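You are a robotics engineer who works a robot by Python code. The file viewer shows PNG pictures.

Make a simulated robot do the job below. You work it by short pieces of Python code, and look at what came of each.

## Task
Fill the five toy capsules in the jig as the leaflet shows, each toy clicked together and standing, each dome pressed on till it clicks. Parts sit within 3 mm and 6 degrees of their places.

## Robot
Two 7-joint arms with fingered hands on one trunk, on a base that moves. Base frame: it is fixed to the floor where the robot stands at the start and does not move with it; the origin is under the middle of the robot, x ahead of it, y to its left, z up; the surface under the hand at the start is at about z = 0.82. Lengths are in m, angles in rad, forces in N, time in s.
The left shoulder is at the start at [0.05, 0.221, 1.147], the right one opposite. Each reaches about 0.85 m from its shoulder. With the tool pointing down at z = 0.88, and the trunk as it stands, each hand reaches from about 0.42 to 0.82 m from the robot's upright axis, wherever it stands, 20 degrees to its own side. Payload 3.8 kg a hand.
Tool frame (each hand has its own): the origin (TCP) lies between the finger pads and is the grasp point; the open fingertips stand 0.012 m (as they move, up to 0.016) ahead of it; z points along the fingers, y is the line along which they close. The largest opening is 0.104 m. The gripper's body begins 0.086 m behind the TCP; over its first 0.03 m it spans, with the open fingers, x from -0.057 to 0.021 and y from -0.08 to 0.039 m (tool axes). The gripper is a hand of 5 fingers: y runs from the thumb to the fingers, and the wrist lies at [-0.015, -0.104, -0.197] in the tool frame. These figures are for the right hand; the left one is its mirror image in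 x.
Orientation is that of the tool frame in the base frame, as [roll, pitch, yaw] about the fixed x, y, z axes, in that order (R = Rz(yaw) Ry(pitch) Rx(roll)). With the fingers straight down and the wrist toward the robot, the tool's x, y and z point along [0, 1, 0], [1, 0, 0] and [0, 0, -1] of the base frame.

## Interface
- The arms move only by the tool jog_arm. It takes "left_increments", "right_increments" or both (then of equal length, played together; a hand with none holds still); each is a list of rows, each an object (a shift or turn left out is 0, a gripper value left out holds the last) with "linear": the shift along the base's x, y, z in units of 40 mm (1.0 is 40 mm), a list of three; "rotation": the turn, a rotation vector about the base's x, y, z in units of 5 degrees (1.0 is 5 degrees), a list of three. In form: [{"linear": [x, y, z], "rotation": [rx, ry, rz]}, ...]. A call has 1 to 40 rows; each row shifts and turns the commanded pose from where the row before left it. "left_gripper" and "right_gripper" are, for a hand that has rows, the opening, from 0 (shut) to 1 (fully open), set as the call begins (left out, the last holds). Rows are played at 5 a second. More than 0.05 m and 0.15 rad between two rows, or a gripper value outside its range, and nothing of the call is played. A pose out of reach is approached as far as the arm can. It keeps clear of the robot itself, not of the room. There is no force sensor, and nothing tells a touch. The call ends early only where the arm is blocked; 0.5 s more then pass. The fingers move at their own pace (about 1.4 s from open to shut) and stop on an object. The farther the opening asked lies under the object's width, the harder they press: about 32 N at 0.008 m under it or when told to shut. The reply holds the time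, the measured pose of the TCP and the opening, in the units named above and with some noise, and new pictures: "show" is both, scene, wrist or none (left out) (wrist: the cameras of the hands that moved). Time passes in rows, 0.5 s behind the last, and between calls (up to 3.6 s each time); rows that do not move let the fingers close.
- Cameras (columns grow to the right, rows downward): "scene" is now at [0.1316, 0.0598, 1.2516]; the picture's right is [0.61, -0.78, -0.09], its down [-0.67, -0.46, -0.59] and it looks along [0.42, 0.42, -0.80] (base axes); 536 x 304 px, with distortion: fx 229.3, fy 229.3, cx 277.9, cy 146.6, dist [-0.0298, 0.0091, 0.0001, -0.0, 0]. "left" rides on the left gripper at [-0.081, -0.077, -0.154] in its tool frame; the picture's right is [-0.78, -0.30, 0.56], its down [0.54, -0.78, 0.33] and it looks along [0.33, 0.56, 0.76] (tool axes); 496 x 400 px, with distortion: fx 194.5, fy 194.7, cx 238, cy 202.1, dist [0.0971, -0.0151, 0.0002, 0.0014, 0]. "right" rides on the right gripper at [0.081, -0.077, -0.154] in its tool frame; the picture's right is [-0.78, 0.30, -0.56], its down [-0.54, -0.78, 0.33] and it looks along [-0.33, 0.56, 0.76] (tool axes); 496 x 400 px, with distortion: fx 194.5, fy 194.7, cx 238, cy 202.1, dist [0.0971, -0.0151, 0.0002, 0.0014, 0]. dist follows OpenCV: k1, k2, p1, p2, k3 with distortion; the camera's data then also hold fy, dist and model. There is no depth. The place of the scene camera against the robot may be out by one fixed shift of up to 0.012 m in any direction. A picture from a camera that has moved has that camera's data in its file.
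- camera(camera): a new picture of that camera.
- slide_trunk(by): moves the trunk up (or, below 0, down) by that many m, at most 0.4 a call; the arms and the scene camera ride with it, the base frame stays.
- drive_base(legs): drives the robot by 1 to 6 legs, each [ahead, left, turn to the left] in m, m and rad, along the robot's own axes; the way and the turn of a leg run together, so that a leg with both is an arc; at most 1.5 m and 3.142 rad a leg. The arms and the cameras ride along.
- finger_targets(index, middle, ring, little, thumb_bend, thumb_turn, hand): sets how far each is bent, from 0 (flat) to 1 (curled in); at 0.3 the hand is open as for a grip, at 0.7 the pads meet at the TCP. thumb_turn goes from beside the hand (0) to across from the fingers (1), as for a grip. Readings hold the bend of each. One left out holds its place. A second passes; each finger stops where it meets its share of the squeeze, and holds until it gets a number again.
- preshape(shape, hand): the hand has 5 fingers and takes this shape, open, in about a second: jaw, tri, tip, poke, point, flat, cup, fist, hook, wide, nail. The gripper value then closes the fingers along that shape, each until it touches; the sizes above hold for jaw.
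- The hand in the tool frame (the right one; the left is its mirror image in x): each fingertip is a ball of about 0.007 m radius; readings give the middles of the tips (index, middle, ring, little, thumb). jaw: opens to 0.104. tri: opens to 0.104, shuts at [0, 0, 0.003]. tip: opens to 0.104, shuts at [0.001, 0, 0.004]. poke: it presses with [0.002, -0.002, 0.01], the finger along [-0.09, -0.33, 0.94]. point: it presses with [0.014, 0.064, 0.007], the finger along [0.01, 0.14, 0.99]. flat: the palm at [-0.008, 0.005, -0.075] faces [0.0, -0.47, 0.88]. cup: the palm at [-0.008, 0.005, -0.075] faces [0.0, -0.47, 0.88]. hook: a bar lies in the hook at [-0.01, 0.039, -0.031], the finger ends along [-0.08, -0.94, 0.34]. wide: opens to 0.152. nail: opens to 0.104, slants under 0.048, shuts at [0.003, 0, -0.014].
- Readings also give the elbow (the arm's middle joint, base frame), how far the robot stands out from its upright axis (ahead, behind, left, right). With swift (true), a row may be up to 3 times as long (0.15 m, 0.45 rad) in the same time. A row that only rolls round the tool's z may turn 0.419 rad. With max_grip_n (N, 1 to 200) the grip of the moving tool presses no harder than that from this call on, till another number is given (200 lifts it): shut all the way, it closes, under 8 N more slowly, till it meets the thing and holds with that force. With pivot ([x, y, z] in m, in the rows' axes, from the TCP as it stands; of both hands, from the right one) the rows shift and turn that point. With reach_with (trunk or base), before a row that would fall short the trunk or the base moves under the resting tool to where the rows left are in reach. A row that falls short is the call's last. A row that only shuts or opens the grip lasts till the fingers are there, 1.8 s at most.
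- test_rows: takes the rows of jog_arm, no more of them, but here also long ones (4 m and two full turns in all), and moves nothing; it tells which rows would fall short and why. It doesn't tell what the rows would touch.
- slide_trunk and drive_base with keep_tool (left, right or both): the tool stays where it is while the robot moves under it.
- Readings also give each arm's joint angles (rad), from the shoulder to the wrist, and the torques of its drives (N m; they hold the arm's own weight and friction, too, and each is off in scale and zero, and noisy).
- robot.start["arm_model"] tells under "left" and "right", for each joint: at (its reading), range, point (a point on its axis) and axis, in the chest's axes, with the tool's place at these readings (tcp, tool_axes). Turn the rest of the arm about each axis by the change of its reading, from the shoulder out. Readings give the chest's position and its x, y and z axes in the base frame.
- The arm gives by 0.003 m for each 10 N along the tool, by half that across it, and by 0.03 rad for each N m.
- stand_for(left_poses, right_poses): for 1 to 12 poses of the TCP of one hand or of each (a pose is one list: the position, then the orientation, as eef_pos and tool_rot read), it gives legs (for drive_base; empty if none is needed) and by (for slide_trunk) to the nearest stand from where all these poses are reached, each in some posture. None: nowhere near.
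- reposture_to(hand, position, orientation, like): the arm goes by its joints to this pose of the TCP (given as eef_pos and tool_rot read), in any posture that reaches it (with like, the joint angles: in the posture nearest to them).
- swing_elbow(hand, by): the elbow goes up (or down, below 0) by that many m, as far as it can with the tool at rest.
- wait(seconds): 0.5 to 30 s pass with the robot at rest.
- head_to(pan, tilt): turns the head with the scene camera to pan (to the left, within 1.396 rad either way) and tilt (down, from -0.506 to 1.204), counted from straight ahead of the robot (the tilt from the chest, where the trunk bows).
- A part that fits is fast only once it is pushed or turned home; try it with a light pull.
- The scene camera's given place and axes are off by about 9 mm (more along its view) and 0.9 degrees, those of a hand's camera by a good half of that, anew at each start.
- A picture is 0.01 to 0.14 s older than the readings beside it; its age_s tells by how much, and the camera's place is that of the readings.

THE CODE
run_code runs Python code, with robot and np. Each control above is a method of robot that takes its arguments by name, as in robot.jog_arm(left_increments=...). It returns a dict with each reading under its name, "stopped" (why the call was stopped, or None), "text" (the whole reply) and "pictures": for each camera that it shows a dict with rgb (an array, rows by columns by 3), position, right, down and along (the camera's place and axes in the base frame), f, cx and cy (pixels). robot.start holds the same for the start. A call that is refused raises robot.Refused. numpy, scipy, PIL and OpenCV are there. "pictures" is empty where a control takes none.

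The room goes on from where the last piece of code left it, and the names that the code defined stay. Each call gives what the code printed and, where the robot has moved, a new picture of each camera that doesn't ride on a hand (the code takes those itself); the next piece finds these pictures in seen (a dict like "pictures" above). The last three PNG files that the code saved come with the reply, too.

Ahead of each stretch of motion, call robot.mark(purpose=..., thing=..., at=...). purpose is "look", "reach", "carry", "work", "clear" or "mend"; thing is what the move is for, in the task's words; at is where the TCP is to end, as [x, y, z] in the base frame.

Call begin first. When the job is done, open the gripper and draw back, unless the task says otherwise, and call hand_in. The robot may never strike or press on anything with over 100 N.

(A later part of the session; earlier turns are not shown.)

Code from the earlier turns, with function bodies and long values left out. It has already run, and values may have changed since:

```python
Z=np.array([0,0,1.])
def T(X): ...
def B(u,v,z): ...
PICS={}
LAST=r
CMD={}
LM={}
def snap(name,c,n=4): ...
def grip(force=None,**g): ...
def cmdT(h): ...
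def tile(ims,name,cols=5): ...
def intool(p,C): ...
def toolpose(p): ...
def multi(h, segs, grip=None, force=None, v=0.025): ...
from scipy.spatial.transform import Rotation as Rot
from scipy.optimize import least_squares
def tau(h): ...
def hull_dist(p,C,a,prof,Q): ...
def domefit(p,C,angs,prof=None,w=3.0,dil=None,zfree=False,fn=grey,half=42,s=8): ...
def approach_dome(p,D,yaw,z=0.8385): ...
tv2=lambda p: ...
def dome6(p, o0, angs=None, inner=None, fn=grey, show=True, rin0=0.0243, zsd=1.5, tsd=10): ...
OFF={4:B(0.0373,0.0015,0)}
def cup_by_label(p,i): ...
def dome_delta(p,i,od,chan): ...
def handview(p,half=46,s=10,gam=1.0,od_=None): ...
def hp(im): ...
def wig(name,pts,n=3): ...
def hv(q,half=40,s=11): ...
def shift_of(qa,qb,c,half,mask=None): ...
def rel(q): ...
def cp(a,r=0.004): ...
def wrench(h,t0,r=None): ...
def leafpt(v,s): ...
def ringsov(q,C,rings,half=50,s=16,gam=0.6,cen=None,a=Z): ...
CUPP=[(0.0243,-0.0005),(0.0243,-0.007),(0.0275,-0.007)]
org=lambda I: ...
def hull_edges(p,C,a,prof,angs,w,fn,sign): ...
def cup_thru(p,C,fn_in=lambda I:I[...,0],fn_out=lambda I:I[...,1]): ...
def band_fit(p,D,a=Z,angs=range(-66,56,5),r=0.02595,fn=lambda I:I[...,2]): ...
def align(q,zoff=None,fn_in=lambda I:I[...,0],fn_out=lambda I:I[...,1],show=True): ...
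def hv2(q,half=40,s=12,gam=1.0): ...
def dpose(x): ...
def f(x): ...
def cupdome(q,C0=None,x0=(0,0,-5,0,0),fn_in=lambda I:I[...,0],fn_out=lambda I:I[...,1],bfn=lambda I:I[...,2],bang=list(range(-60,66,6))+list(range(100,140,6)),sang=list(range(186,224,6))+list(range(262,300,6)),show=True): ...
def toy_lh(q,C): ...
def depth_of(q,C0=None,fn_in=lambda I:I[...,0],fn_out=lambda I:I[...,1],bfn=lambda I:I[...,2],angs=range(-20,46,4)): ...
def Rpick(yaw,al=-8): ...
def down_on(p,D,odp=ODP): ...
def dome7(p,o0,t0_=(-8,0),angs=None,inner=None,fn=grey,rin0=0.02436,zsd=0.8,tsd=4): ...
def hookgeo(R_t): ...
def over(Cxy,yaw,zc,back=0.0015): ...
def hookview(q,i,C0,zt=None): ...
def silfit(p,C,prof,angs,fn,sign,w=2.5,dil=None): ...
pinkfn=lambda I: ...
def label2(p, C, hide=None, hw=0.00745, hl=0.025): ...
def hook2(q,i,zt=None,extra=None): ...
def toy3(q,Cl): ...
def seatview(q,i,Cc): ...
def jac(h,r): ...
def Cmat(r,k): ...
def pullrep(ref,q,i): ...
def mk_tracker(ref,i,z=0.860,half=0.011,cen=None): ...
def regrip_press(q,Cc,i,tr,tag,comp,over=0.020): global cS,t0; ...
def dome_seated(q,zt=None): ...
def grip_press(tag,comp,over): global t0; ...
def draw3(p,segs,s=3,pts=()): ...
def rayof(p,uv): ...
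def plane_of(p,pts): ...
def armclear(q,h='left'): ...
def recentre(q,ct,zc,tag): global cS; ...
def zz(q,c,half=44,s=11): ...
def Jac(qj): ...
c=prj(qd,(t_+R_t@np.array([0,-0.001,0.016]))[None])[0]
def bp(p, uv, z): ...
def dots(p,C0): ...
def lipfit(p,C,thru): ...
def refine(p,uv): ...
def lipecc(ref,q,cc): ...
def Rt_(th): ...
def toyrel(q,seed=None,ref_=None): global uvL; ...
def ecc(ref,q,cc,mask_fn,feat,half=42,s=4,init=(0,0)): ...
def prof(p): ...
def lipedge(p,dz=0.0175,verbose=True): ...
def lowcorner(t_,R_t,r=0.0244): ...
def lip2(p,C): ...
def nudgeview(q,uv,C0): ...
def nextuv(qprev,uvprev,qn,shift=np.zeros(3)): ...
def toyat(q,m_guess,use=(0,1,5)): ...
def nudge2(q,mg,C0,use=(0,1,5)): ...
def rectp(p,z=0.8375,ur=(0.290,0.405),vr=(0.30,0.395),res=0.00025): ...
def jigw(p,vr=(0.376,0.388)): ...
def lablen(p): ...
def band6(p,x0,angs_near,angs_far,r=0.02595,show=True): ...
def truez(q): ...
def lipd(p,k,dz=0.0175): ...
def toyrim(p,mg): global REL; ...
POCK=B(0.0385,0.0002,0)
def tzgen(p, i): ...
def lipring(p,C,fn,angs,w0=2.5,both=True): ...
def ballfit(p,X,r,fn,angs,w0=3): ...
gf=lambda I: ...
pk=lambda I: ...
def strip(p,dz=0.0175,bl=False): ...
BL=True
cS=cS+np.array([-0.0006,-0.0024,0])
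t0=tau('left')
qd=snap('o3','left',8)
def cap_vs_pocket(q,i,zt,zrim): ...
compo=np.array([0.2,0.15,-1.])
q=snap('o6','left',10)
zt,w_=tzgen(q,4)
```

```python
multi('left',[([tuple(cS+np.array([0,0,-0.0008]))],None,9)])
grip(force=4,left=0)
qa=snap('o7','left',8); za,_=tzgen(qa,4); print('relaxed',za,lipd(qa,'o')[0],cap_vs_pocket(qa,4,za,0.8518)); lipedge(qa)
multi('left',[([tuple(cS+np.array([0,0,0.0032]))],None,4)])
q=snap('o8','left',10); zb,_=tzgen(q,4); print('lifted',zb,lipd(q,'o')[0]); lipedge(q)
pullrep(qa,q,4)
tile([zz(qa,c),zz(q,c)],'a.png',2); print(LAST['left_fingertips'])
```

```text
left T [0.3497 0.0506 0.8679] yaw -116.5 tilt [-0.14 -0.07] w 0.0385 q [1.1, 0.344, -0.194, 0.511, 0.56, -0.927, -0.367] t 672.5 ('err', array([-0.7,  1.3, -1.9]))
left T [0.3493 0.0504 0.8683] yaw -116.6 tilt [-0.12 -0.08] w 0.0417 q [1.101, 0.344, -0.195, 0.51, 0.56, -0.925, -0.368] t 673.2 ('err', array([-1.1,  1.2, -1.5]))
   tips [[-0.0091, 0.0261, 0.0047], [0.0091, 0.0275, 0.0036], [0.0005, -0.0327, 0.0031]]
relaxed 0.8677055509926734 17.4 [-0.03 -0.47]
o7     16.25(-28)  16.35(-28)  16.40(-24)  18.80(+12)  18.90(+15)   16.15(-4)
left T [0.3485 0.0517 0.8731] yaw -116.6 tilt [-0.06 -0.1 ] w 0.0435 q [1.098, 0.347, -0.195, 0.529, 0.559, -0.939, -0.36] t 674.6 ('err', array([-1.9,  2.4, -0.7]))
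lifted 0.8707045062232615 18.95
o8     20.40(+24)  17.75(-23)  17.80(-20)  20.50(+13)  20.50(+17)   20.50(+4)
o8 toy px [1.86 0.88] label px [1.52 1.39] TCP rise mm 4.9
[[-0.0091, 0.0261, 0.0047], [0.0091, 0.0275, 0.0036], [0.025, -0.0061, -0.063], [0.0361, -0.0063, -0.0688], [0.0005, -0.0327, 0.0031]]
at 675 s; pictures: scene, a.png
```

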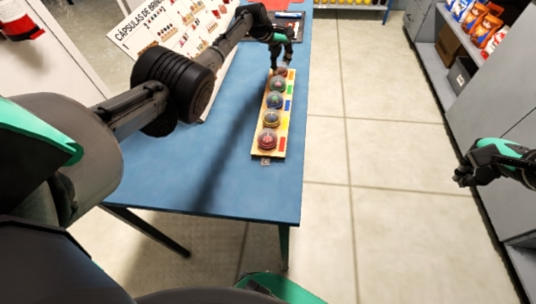

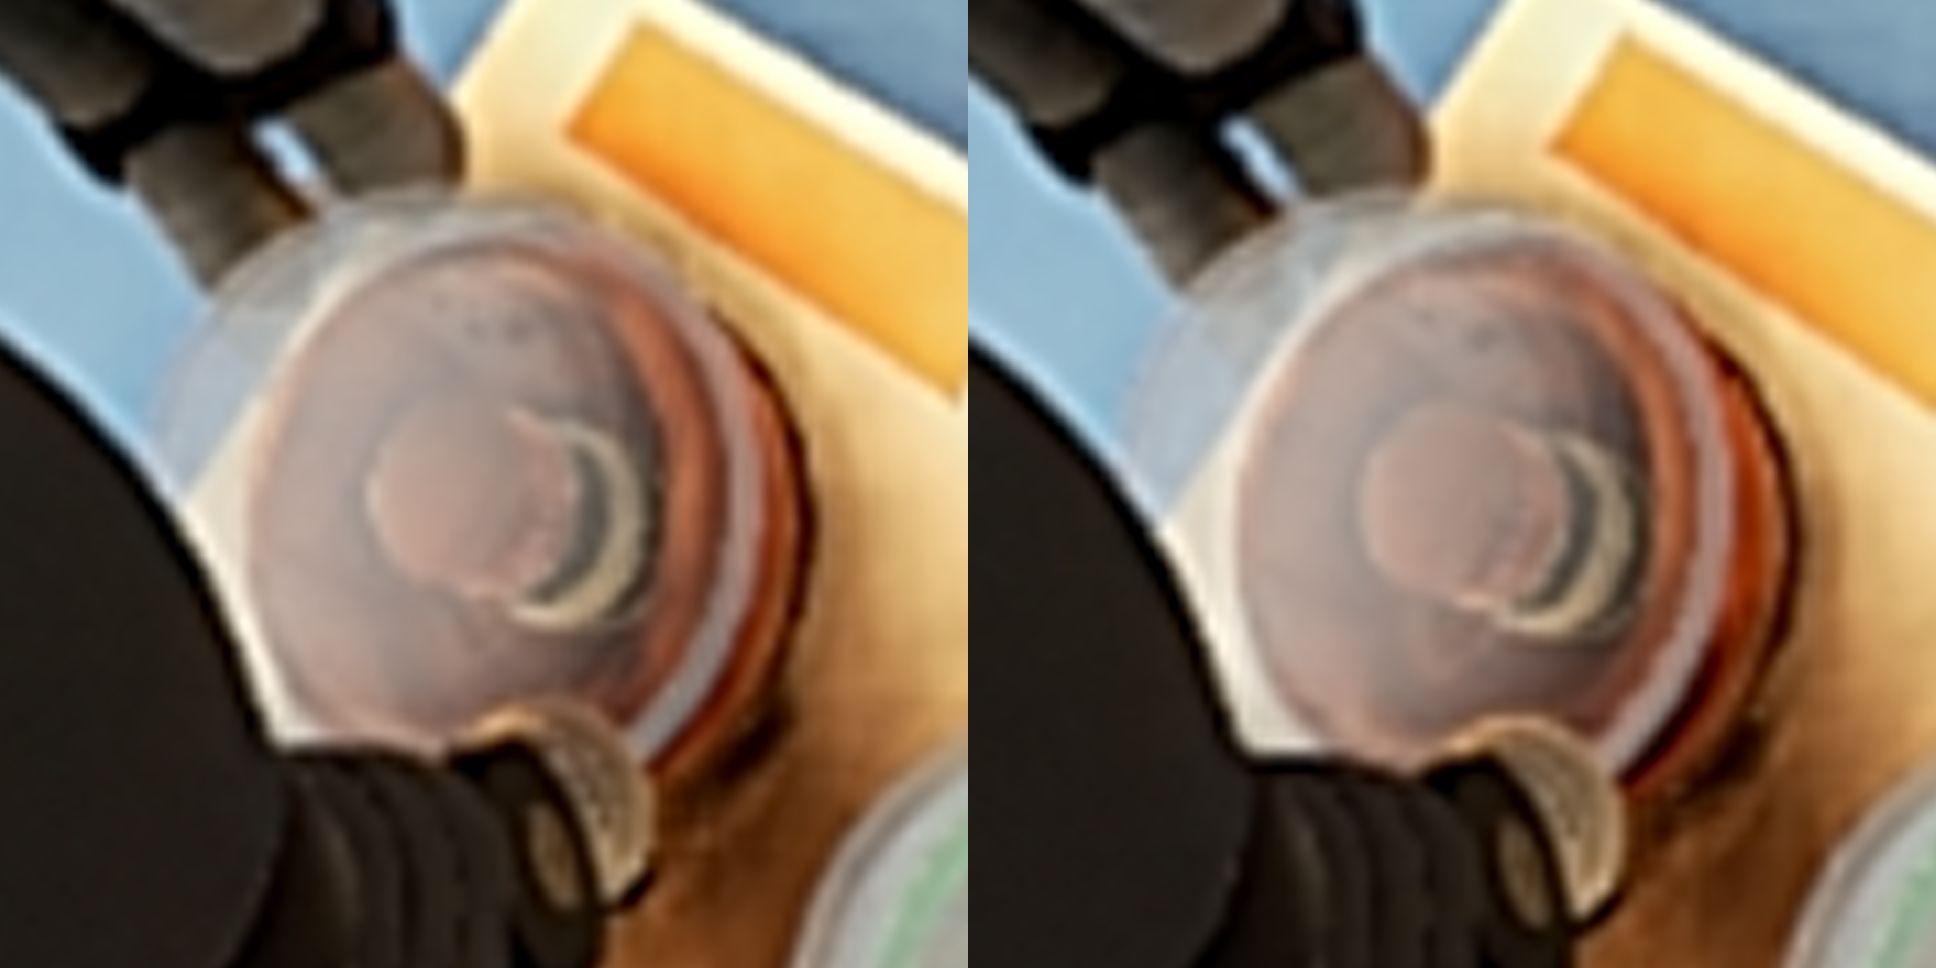

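```python
t_,R_t=toolpose(q)
D,rms,Q=band_fit(q,t_+R_t@np.array([0,-0.002,0.0163]),a=-R_t[:,2],angs=range(-36,40,4),fn=lambda I:I[...,2]); od=intool(q,D); ot=np.array([0.,0.]); print(od,rms)
R4=CMD['left'][1].copy(); Rh=R4@Rot.from_euler('y',8,degrees=True).as_matrix(); Rerr=R_t@R4.T
OFF[4]=POCK+B(-0.0006,-0.0001,0)
a_,s_,pp_=hookgeo(Rerr@Rh); print(T(s_),np.degrees(np.arccos(a_[2])))
Cl=label2(q,LM['l4'])[0]+OFF[4]; Cl[2]=0.8645
c_=cmdT('left'); dT=T(Cl-0.0018*s_-(Rerr@Rh)@od-t_); tg=c_+dT; print(c_,tg)
multi('left',[([(c_[0],c_[1],c_[2]+0.0065)],None,3),([tuple(tg)],Rh,3)])
q=snap('o9','left',10); zt,_=tzgen(q,4); print('true z',zt)
al,ac,sT,pT,ims=hook2(q,4,0.5*(zt+toolpose(q)[0][2])); tile(ims,'a.png',2)
```

```text
[ 0.0009 -0.0024  0.0163] 0.09332881987443936
[ 0.8872 -0.4614  0.    ] 7.9884671796687305
[0.3504 0.0493 0.8738] [0.3462 0.0507 0.8812]
left T [0.3442 0.053  0.8789] yaw -116.5 tilt [ 6.98 -3.45] w 0.0432 q [1.026, 0.351, -0.271, 0.7, 0.426, -0.97, -0.234] t 676.1 ('err', array([-2. ,  2.3, -2.3]))
true z 0.8790809793319727
o9 label [0.3116 0.0532] [5, 14, 7, 5] 0.11 | along 1.55 across 0.20 centre over lip 6.0
at 676 s; pictures: scene, a.png
```

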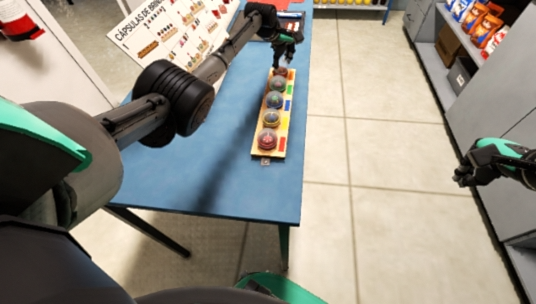

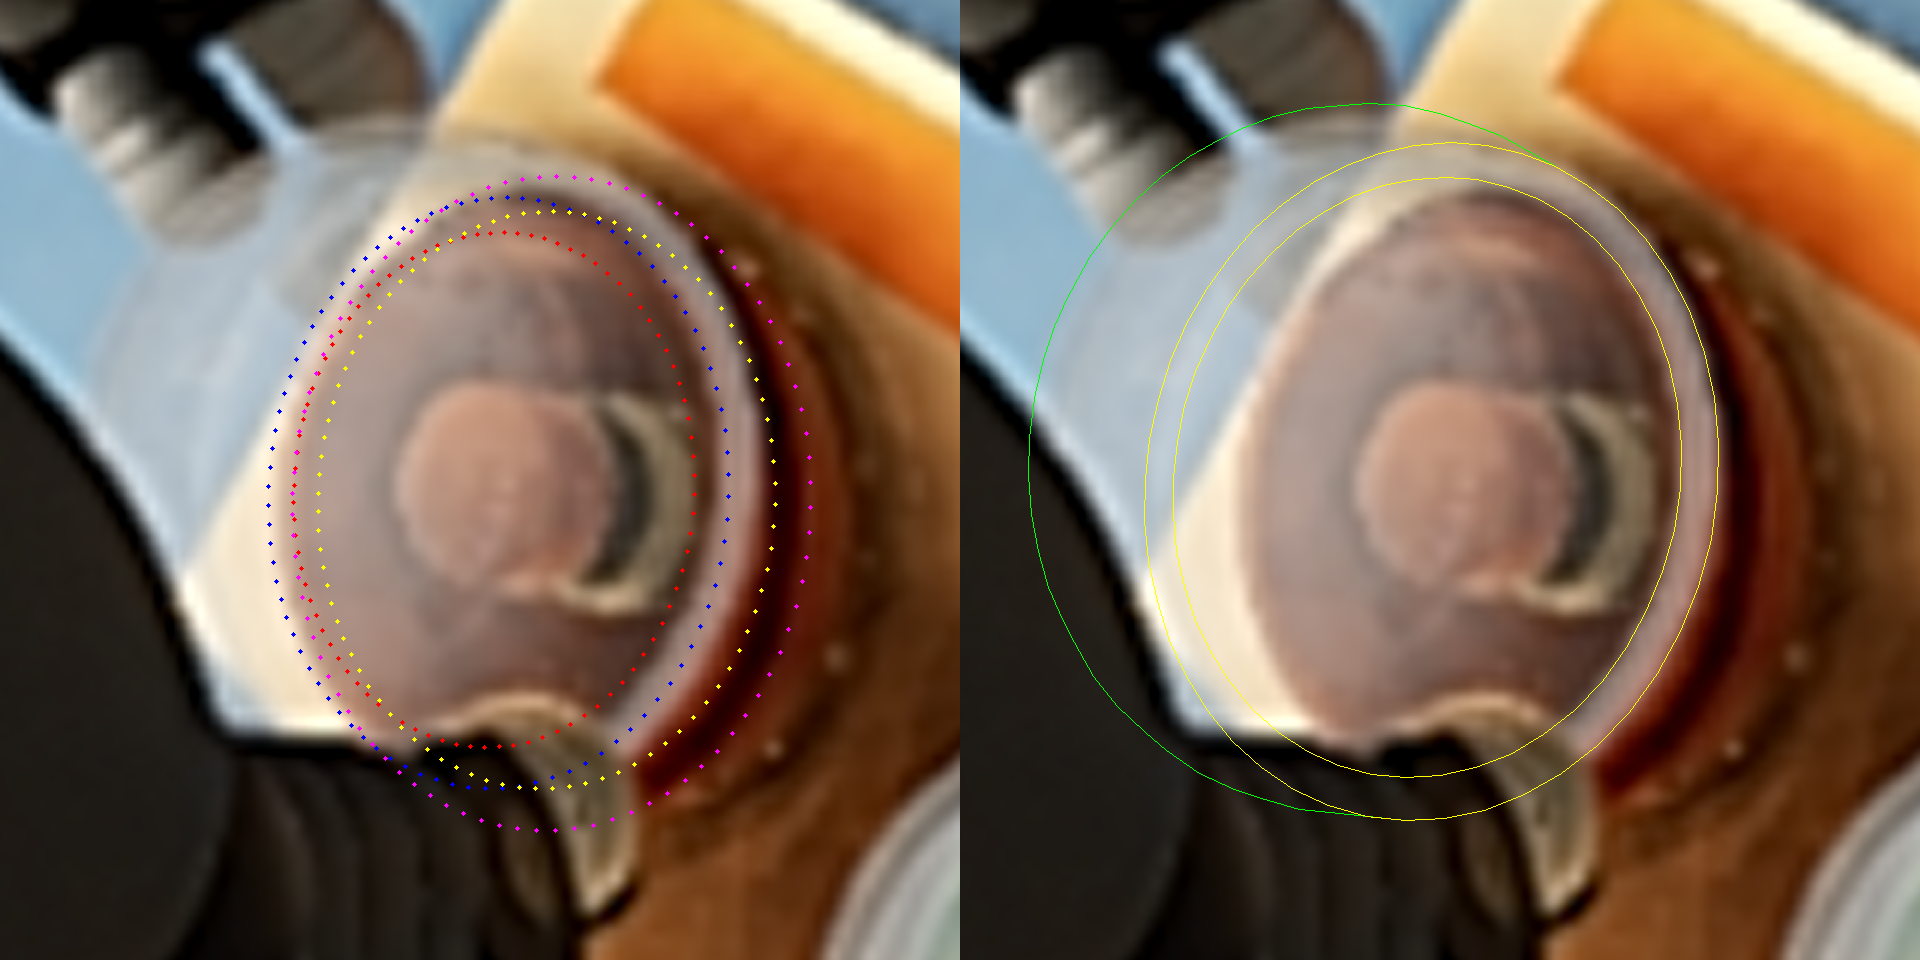

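```python
def farlip(p,C,angs=range(140,262,5)):
    C=C.copy()
    for w in (3,2,1.5):
        Qo=hull_edges(p,C,Z,CUPP,angs,w,lambda I:I[...,1],1)
        s_=least_squares(lambda x:hull_dist(p,C+B(x[0],x[1],0)/1000,Z,CUPP,Qo),[0.,0],loss='soft_l1',f_scale=0.3,jac='3-point'); C=C+B(s_.x[0],s_.x[1],0)/1000
    return C,round(s_.fun.std(),2)
for nm in ('o2','o3','o7','o8','o9'):
    p_=PICS[nm]; Lb=label2(p_,LM['l4'])[0]; C=Lb+POCK+B(0,0.002 if nm=='o2' else 0,0); C[2]=0.857
    C,rms=farlip(p_,C); print(nm,'far lip - pocket',(T(C-Lb-POCK)[:2]*1000).round(2),rms,'rim',cap_vs_pocket(p_,4,toolpose(p_)[0][2],0.8518) if nm in('o2','o3','o7') else '')
tr7=mk_tracker(PICS['o7'],4,z=0.858)
for nm in ('o8','o9'):
    p_=PICS[nm]; Lb=label2(p_,LM['l4'])[0]; C=Lb+OFF[4]; C[2]=0.857; print(nm,'toy moved',(T(tr7(p_,C)-C)[:2]*1000).round(2))
```

```text
o2 far lip - pocket [-0.57  3.28] 0.22 rim [0.26 2.52]
o3 far lip - pocket [0.14 0.98] 0.21 rim [-0.1   0.13]
o7 far lip - pocket [0.22 1.11] 0.3 rim [ 0.03 -0.45]
o8 far lip - pocket [0.38 0.23] 0.11 rim 
o9 far lip - pocket [-0.57  1.18] 0.4 rim 
o8 toy moved [ 0.27 -0.21]
o9 toy moved [-1.34  1.16]
at 676 s; pictures: none, as the robot has not moved
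```

```python
OFF[4]=POCK+B(-0.0008,0.0006,0); tr=mk_tracker(q,4,z=0.858)
al,ac,sT,pT,ims=hook2(q,4,0.5*(zt+toolpose(q)[0][2]))
c_=cmdT('left'); dd=((al-2.0)*sT+0.8*ac*pT)/1000
multi('left',[([(c_[0]+dd[0],c_[1]+dd[1],c_[2]-0.002),(c_[0]+dd[0],c_[1]+dd[1],c_[2]-0.0052)],None,4)])
q=snap('o10','left',10); zt,_=tzgen(q,4); print('true z',zt)
al,ac,sT,pT,ims=hook2(q,4,0.5*(zt+toolpose(q)[0][2]),tr); tile(ims,'a.png',2)
```

```text
o9 label [0.3116 0.0532] [5, 14, 7, 5] 0.11 | along 1.06 across 0.74 centre over lip 6.0
left T [0.3457 0.0531 0.8748] yaw -116.5 tilt [ 6.99 -3.44] w 0.0434 q [1.019, 0.349, -0.269, 0.698, 0.426, -0.962, -0.232] t 677.1 ('err', array([ 0.1,  1.5, -1.2]))
true z 0.8742386847341215
o10 label [0.3137 0.0519] [3, 15, 7, 6] 0.09 | along 2.14 across -0.28 centre over lip 1.5 | by toy along 1.98 across -0.26; toy-label along -0.16 across 0.02
at 677 s; pictures: scene, a.png
```

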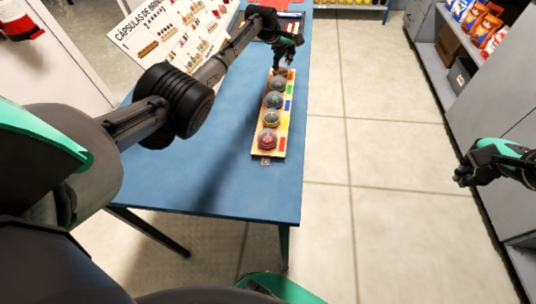

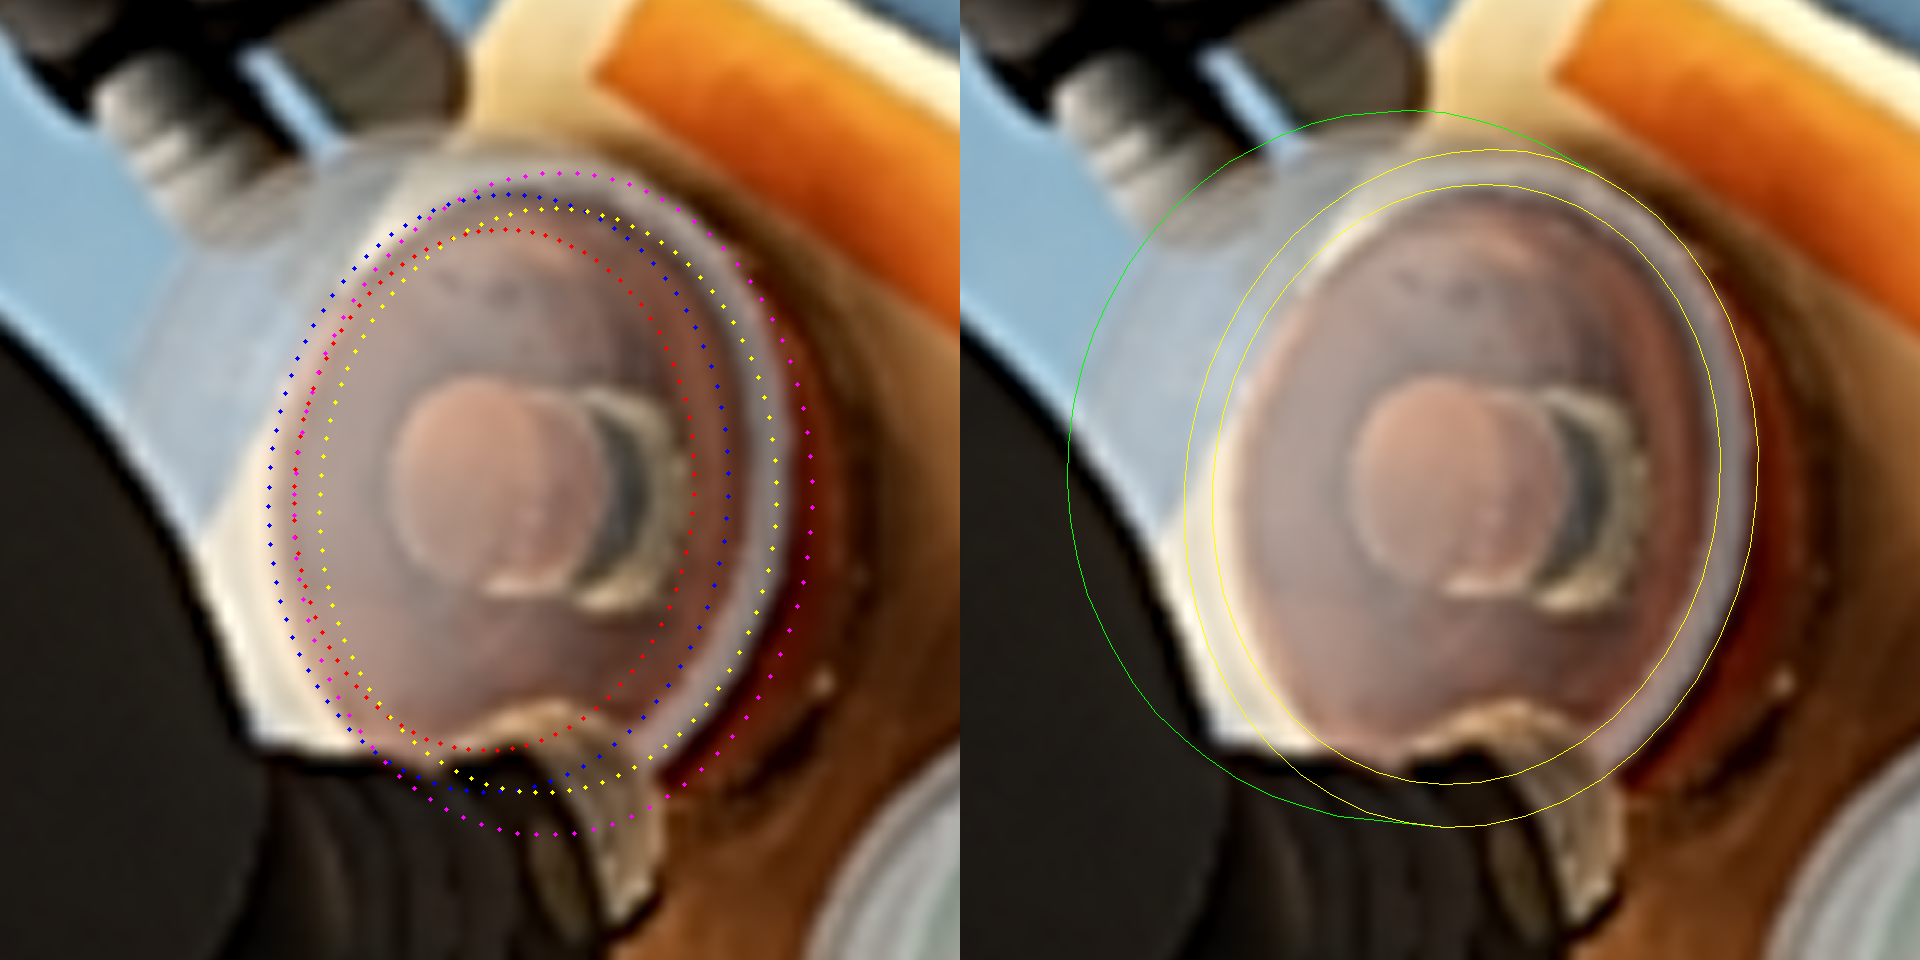

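```python
c_=cmdT('left'); dd=((al+1.3)*sT)/1000
multi('left',[([(c_[0]+dd[0],c_[1]+dd[1],c_[2]-0.0007)],None,4)])
q=snap('o11','left',10); zt,_=tzgen(q,4); print('true z',zt)
al,ac,sT,pT,ims=hook2(q,4,0.5*(zt+toolpose(q)[0][2]),tr); tile(ims,'a.png',2)
```

```text
left T [0.3475 0.0528 0.8732] yaw -116.5 tilt [ 6.99 -3.43] w 0.0429 q [1.026, 0.349, -0.267, 0.681, 0.431, -0.953, -0.244] t 677.9 ('err', array([-1.2,  2.6, -2.1]))
true z 0.8736984935900142
o11 label [0.3137 0.0528] [3, 15, 7, 7] 0.09 | along 0.03 across 0.04 centre over lip 0.4 | by toy along -0.08 across 0.05; toy-label along -0.11 across 0.01
at 678 s; pictures: scene, a.png
```

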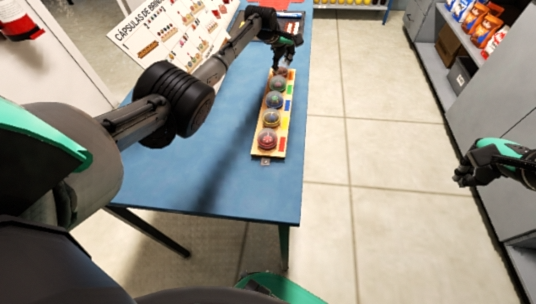

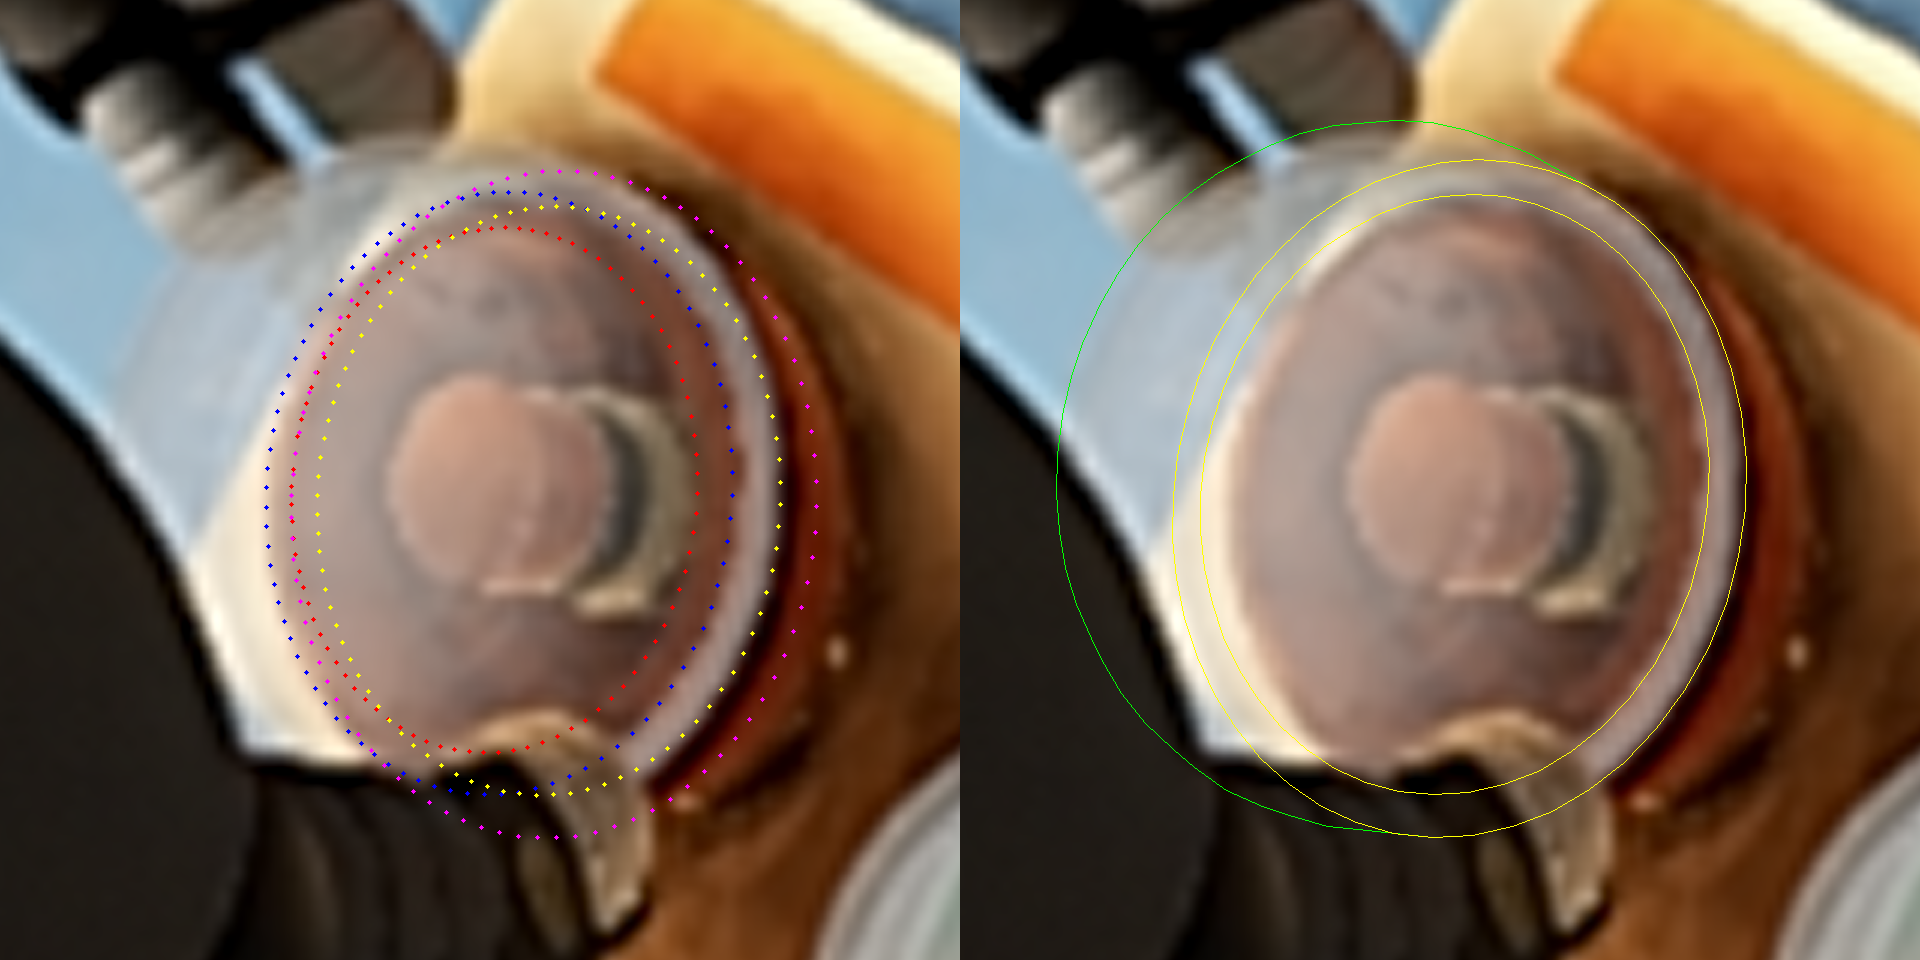

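```python
c_=cmdT('left'); dd=(1.7*sT)/1000
multi('left',[([(c_[0]+dd[0],c_[1]+dd[1],c_[2])],None,3)])
q=snap('o12','left',10); zt,_=tzgen(q,4); print('true z',zt)
al,ac,sT,pT,ims=hook2(q,4,0.5*(zt+toolpose(q)[0][2]),tr); tile(ims,'a.png',2)
```

```text
left T [0.3498 0.0521 0.8745] yaw -116.5 tilt [ 6.88 -3.4 ] w 0.0429 q [1.031, 0.351, -0.265, 0.672, 0.433, -0.951, -0.251] t 678.7 ('err', array([-0.5,  2.8, -0.8]))
true z 0.8728957725620895
o12 label [0.3133 0.0524] [2, 15, 7, 7] 0.1 | along -2.47 across -0.92 centre over lip 0.7 | by toy along -0.67 across -0.42; toy-label along 1.80 across 0.49
at 679 s; pictures: scene, a.png
```

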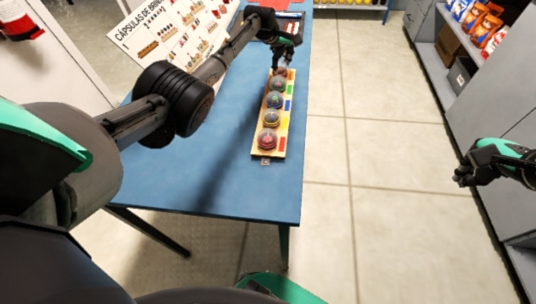

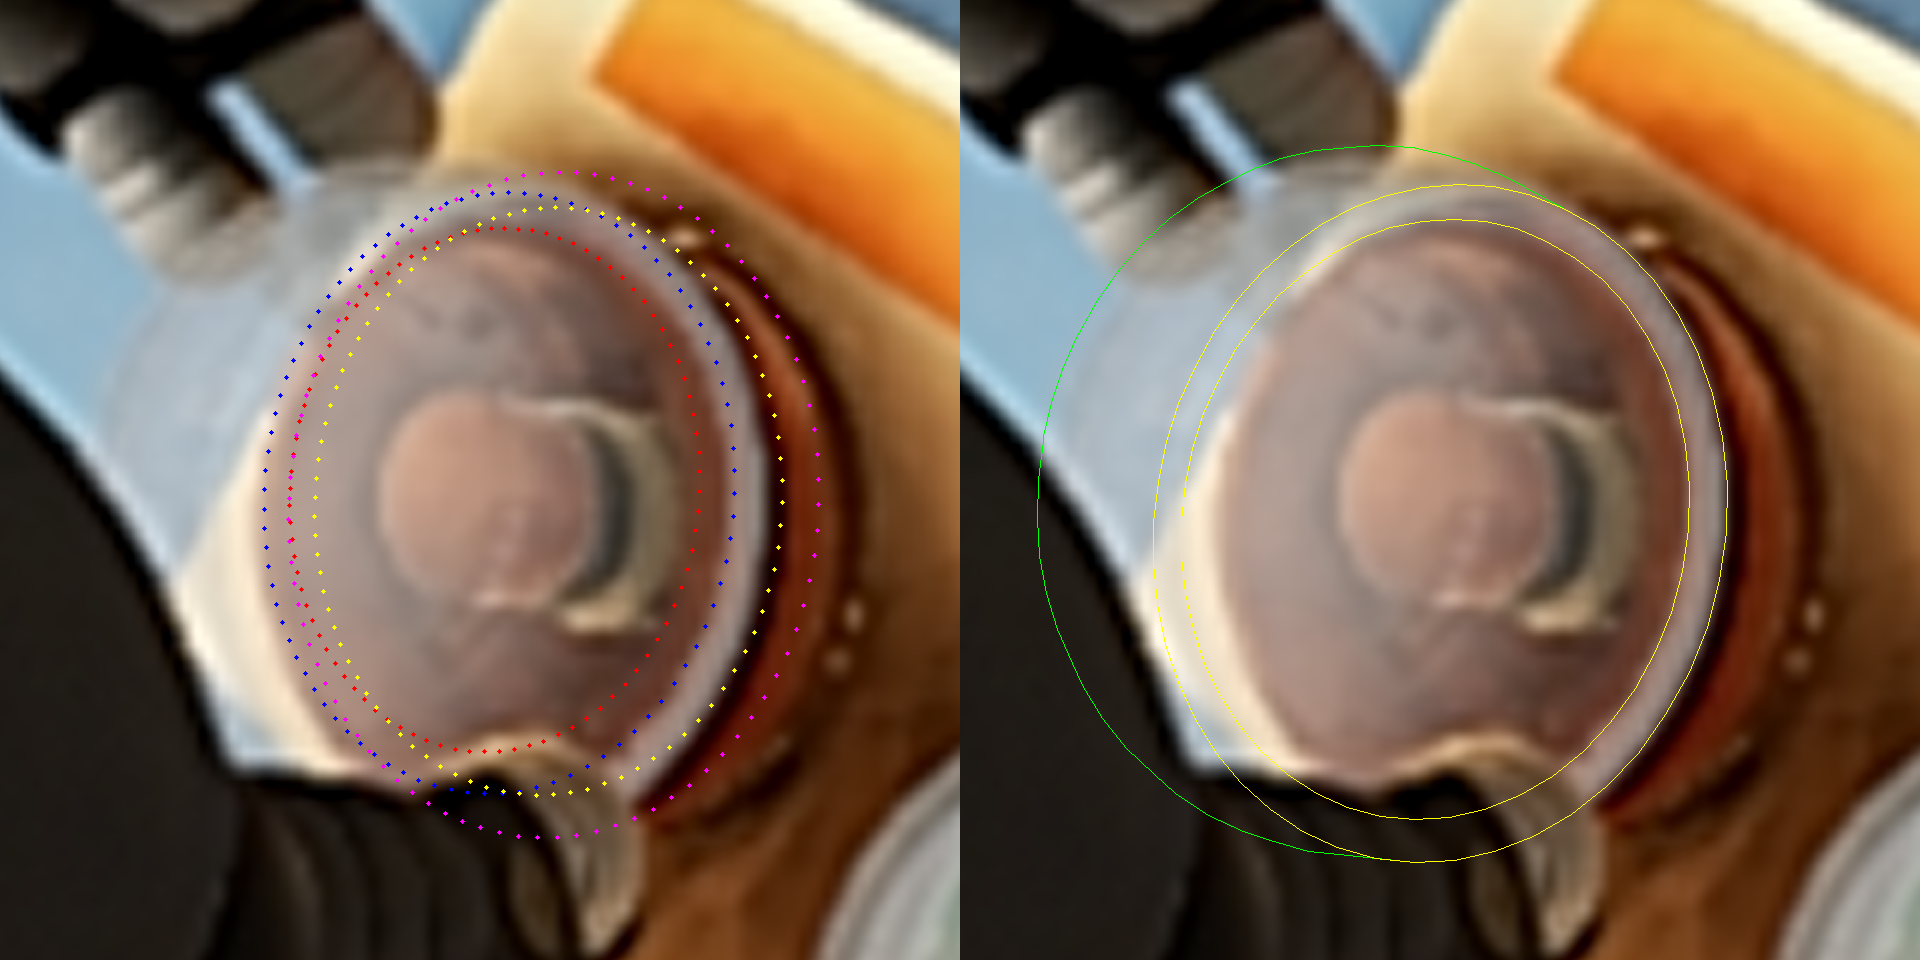

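```python
grip(force=4,left=0.57)
q=snap('o13','left',10); t_,R_t=toolpose(q); zt=0.8735; dz=t_[2]-zt
Cl=label2(q,LM['l4']+Z*dz)[0]+OFF[4]; Cl[2]=0.857+dz; Cc=tr(q,Cl)
ims=seatview(q,4,Cc); tile(ims,'a.png',2)
for zr in (0.8505,0.8518,0.853):
    D,rms,Q=band_fit(q,np.r_[Cc[:2],zr+dz],angs=range(-56,52,4),fn=lambda I:I[...,2]); print(zr,(T(D-Cc)[:2]*1000).round(2),round(rms,2))
```

```text
left T [0.3496 0.052  0.8747] yaw -116.6 tilt [ 6.88 -3.45] w 0.0606 q [1.031, 0.351, -0.265, 0.672, 0.433, -0.949, -0.25] t 680.3 ('err', array([-0.7,  2.6, -0.6]))
   tips [[-0.0087, 0.0356, 0.0042], [0.0086, 0.0353, 0.0041], [-0.0014, -0.0377, 0.0023]]
cup [0.3521 0.0536 0.8582] in tool [-0.64 -2.59 16.56]
0.8505 [ 1.54 -1.33] 0.14
0.8518 [ 1.21 -0.64] 0.13
0.853 [ 0.91 -0.01] 0.12
at 680 s; pictures: scene, a.png
```

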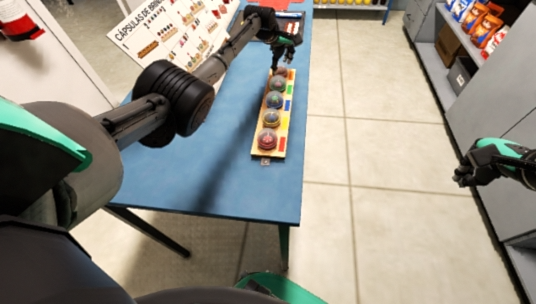

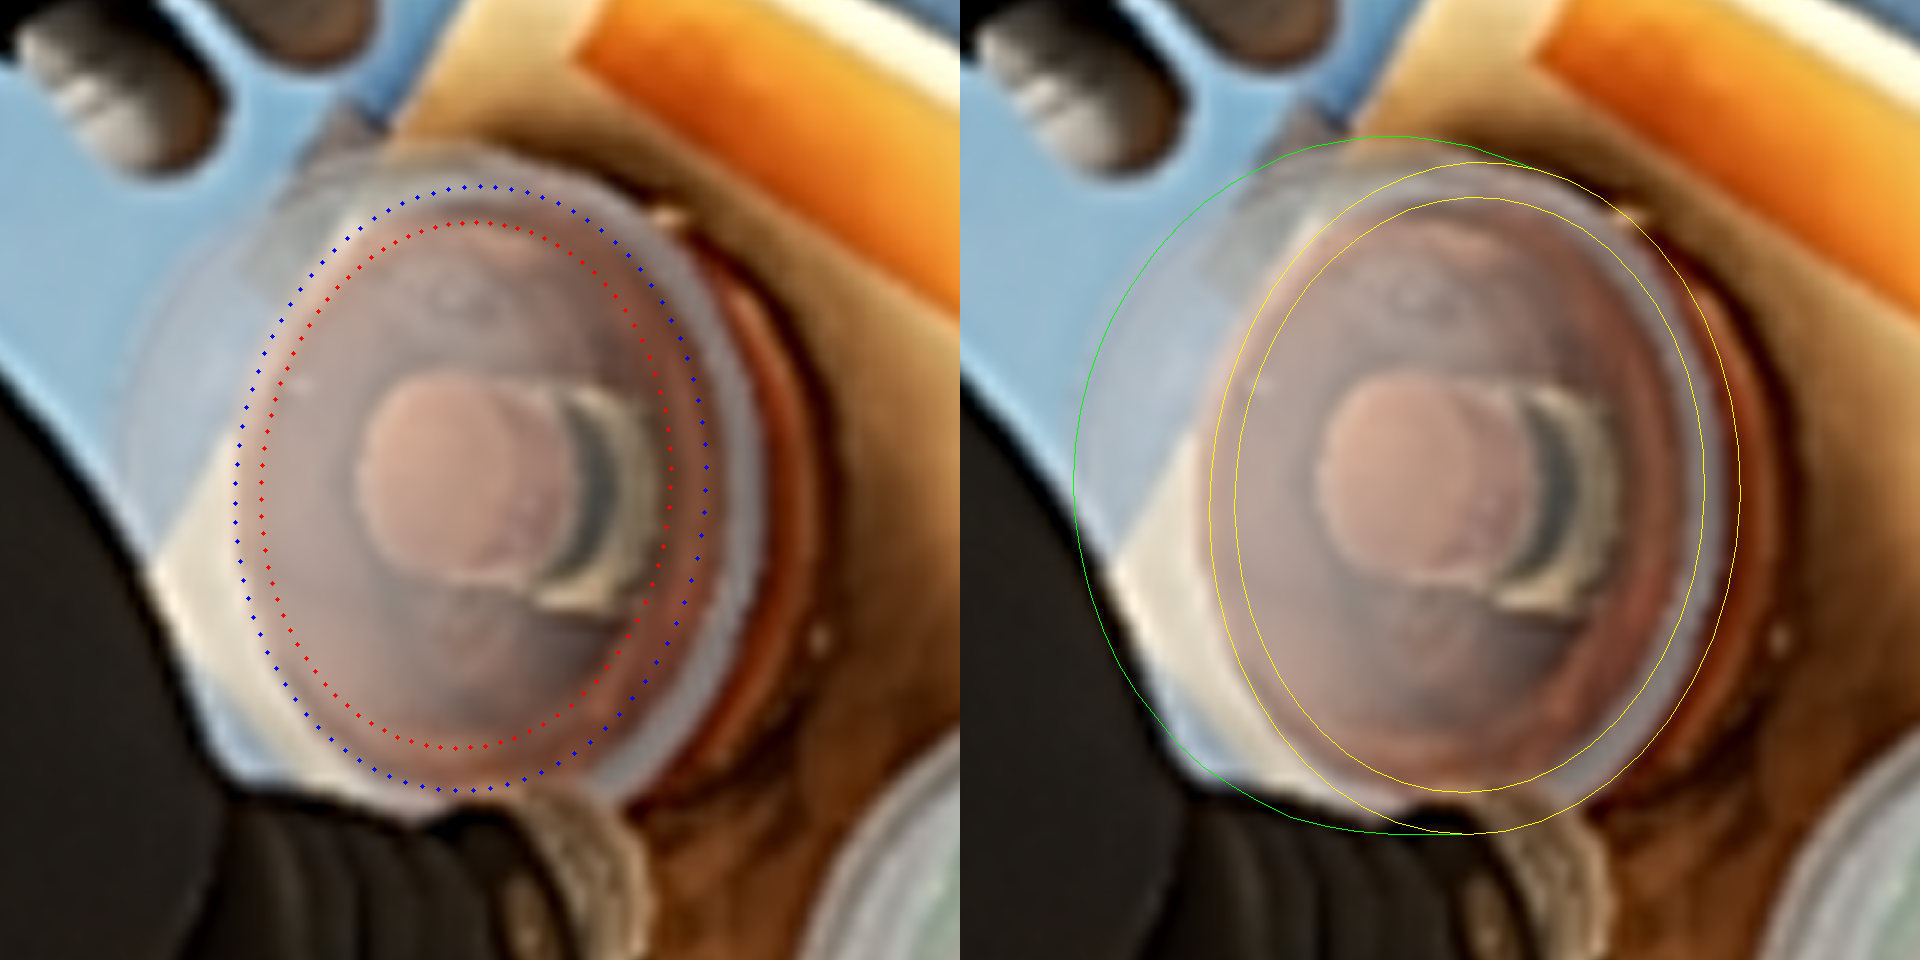

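```python
D,rms,Q=band_fit(q,np.r_[Cc[:2],0.852+dz],angs=range(-56,52,4),fn=lambda I:I[...,2])
c_=cmdT('left'); Rerr=R_t@CMD['left'][1].T
tgt=D-(Rerr@R4)@np.array([0.0002,-0.0020,0.0]); dT=T(tgt-t_); cS=np.array([c_[0]+dT[0],c_[1]+dT[1],0.8737]); print(cS,dT)
robot.mark(purpose='work',thing='dome of the orange capsule: press till it clicks',at=[float(x) for x in B(cS[0],cS[1],0.869)])
multi('left',[([tuple(cS)],R4,4)])
q=snap('o14','left',10); zt,_=tzgen(q,4); print('true z',zt)
v_,D=lipd(q,'o',0.0205); print(v_,'dome in tool',(intool(q,D)*1000).round(2),cap_vs_pocket(q,4,zt,0.8518)); lipedge(q,0.0205); lipedge(PICS['o2'])
tile([zz(PICS['o2'],c),zz(q,c)],'a.png',2)
```

```text
[0.3529 0.0488 0.8737] [ 0.0027 -0.0006 -0.0215]
left T [0.352  0.0502 0.8714] yaw -116.5 tilt [-0.    0.17] w 0.0606 q [1.107, 0.347, -0.192, 0.51, 0.562, -0.937, -0.37] t 681.6 ('err', array([-0.9,  1.5, -2.3]))
true z 0.8711957422330567
17.6 dome in tool [ 0.43 -1.17 20.5 ] [ 1.76 -0.46]
o14    16.05(-29)  16.10(-29)  16.15(-25)  18.70(+14)  18.80(+18)   19.00(+5)
o2     18.40(+28)  15.95(-27)  15.95(-24)  18.35(+15)  18.45(+20)   18.65(+5)
at 682 s; pictures: scene, a.png
```

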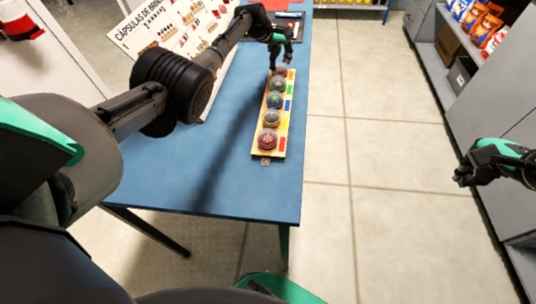

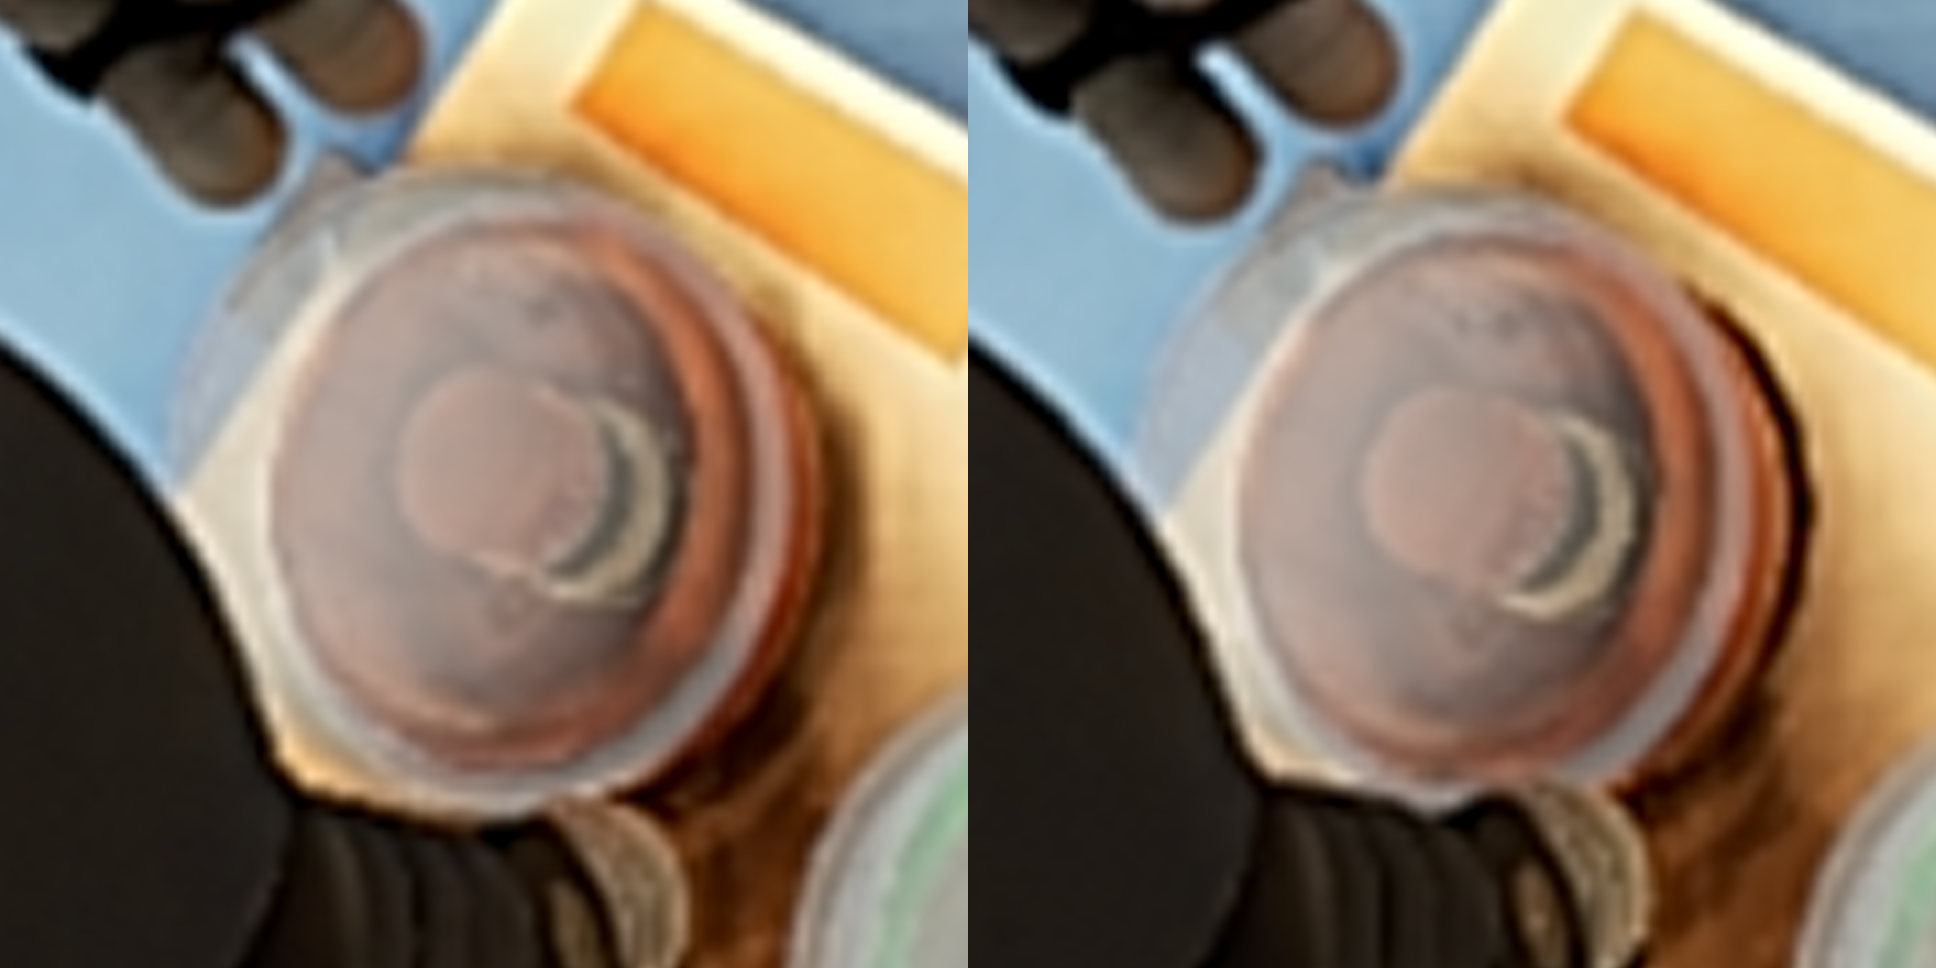

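```python
cS=cS+np.array([0,-0.0005,0.0012])
multi('left',[([tuple(cS)],None,1)],grip=0,force=4)
grip(force=4,left=0)
t0=tau('left'); qd=snap('o15','left',8); zt,_=tzgen(qd,4)
print('gripped',zt,lipd(qd,'o',0.021)[0],cap_vs_pocket(qd,4,zt,0.8518)); lipedge(qd,0.021)
multi('left',[([tuple(cS+compo*0.002)],None,3),([tuple(cS+compo*0.026)],None,7)],grip=0,force=18)
q=snap('o16','left',10); zt,w_=tzgen(q,4); print('force',wrench('left',t0),'true z',zt)
print('pressed',lipd(q,'o',0.019)[0],cap_vs_pocket(q,4,zt,0.8518)); lipedge(q,0.019)
tile([zz(qd,c),zz(q,c)],'a.png',2); print(LAST['left_fingertips'])
```

```text
left T [0.3526 0.0512 0.8732] yaw -116.6 tilt [0.02 0.18] w 0.0465 q [1.11, 0.347, -0.192, 0.508, 0.56, -0.937, -0.37] t 682.4 ('err', array([-0.3,  3. , -1.7]))
left T [0.3525 0.0513 0.8732] yaw -116.6 tilt [0.02 0.18] w 0.0448 q [1.11, 0.347, -0.192, 0.508, 0.56, -0.937, -0.37] t 683.1 ('err', array([-0.4,  3. , -1.7]))
   tips [[-0.009, 0.0253, 0.0038], [0.0088, 0.0262, 0.0048], [-0.0002, -0.0338, 0.0028]]
gripped 0.8720582374779817 18.15 [ 1.71 -0.13]
o15    16.25(-29)  16.35(-29)  16.35(-25)  19.15(+14)  19.20(+18)   19.35(+5)
left T [0.352  0.0493 0.8697] yaw -116.6 tilt [-0.53 -1.05] w 0.0419 q [1.114, 0.344, -0.182, 0.469, 0.576, -0.892, -0.403] t 685.4 ('err', array([-6.2, -2.8, 20.8]))
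force (array([-3.6,  1.3, 27.3]), array([-3.59,  1.24, 27.24,  0.01, -0.  ,  0.05])) true z 0.8689665381568179
pressed 17.4 [ 0.99 -0.4 ]
o16    16.25(-27)  16.35(-27)  16.35(-24)  18.90(+13)  18.95(+17)   19.00(+4)
[[-0.0084, 0.0246, 0.0037], [0.0088, 0.0257, 0.0032], [0.0251, -0.0043, -0.0647], [0.0369, -0.0058, -0.0689], [-0.0025, -0.0321, 0.0023]]
at 685 s; pictures: scene, a.png
```

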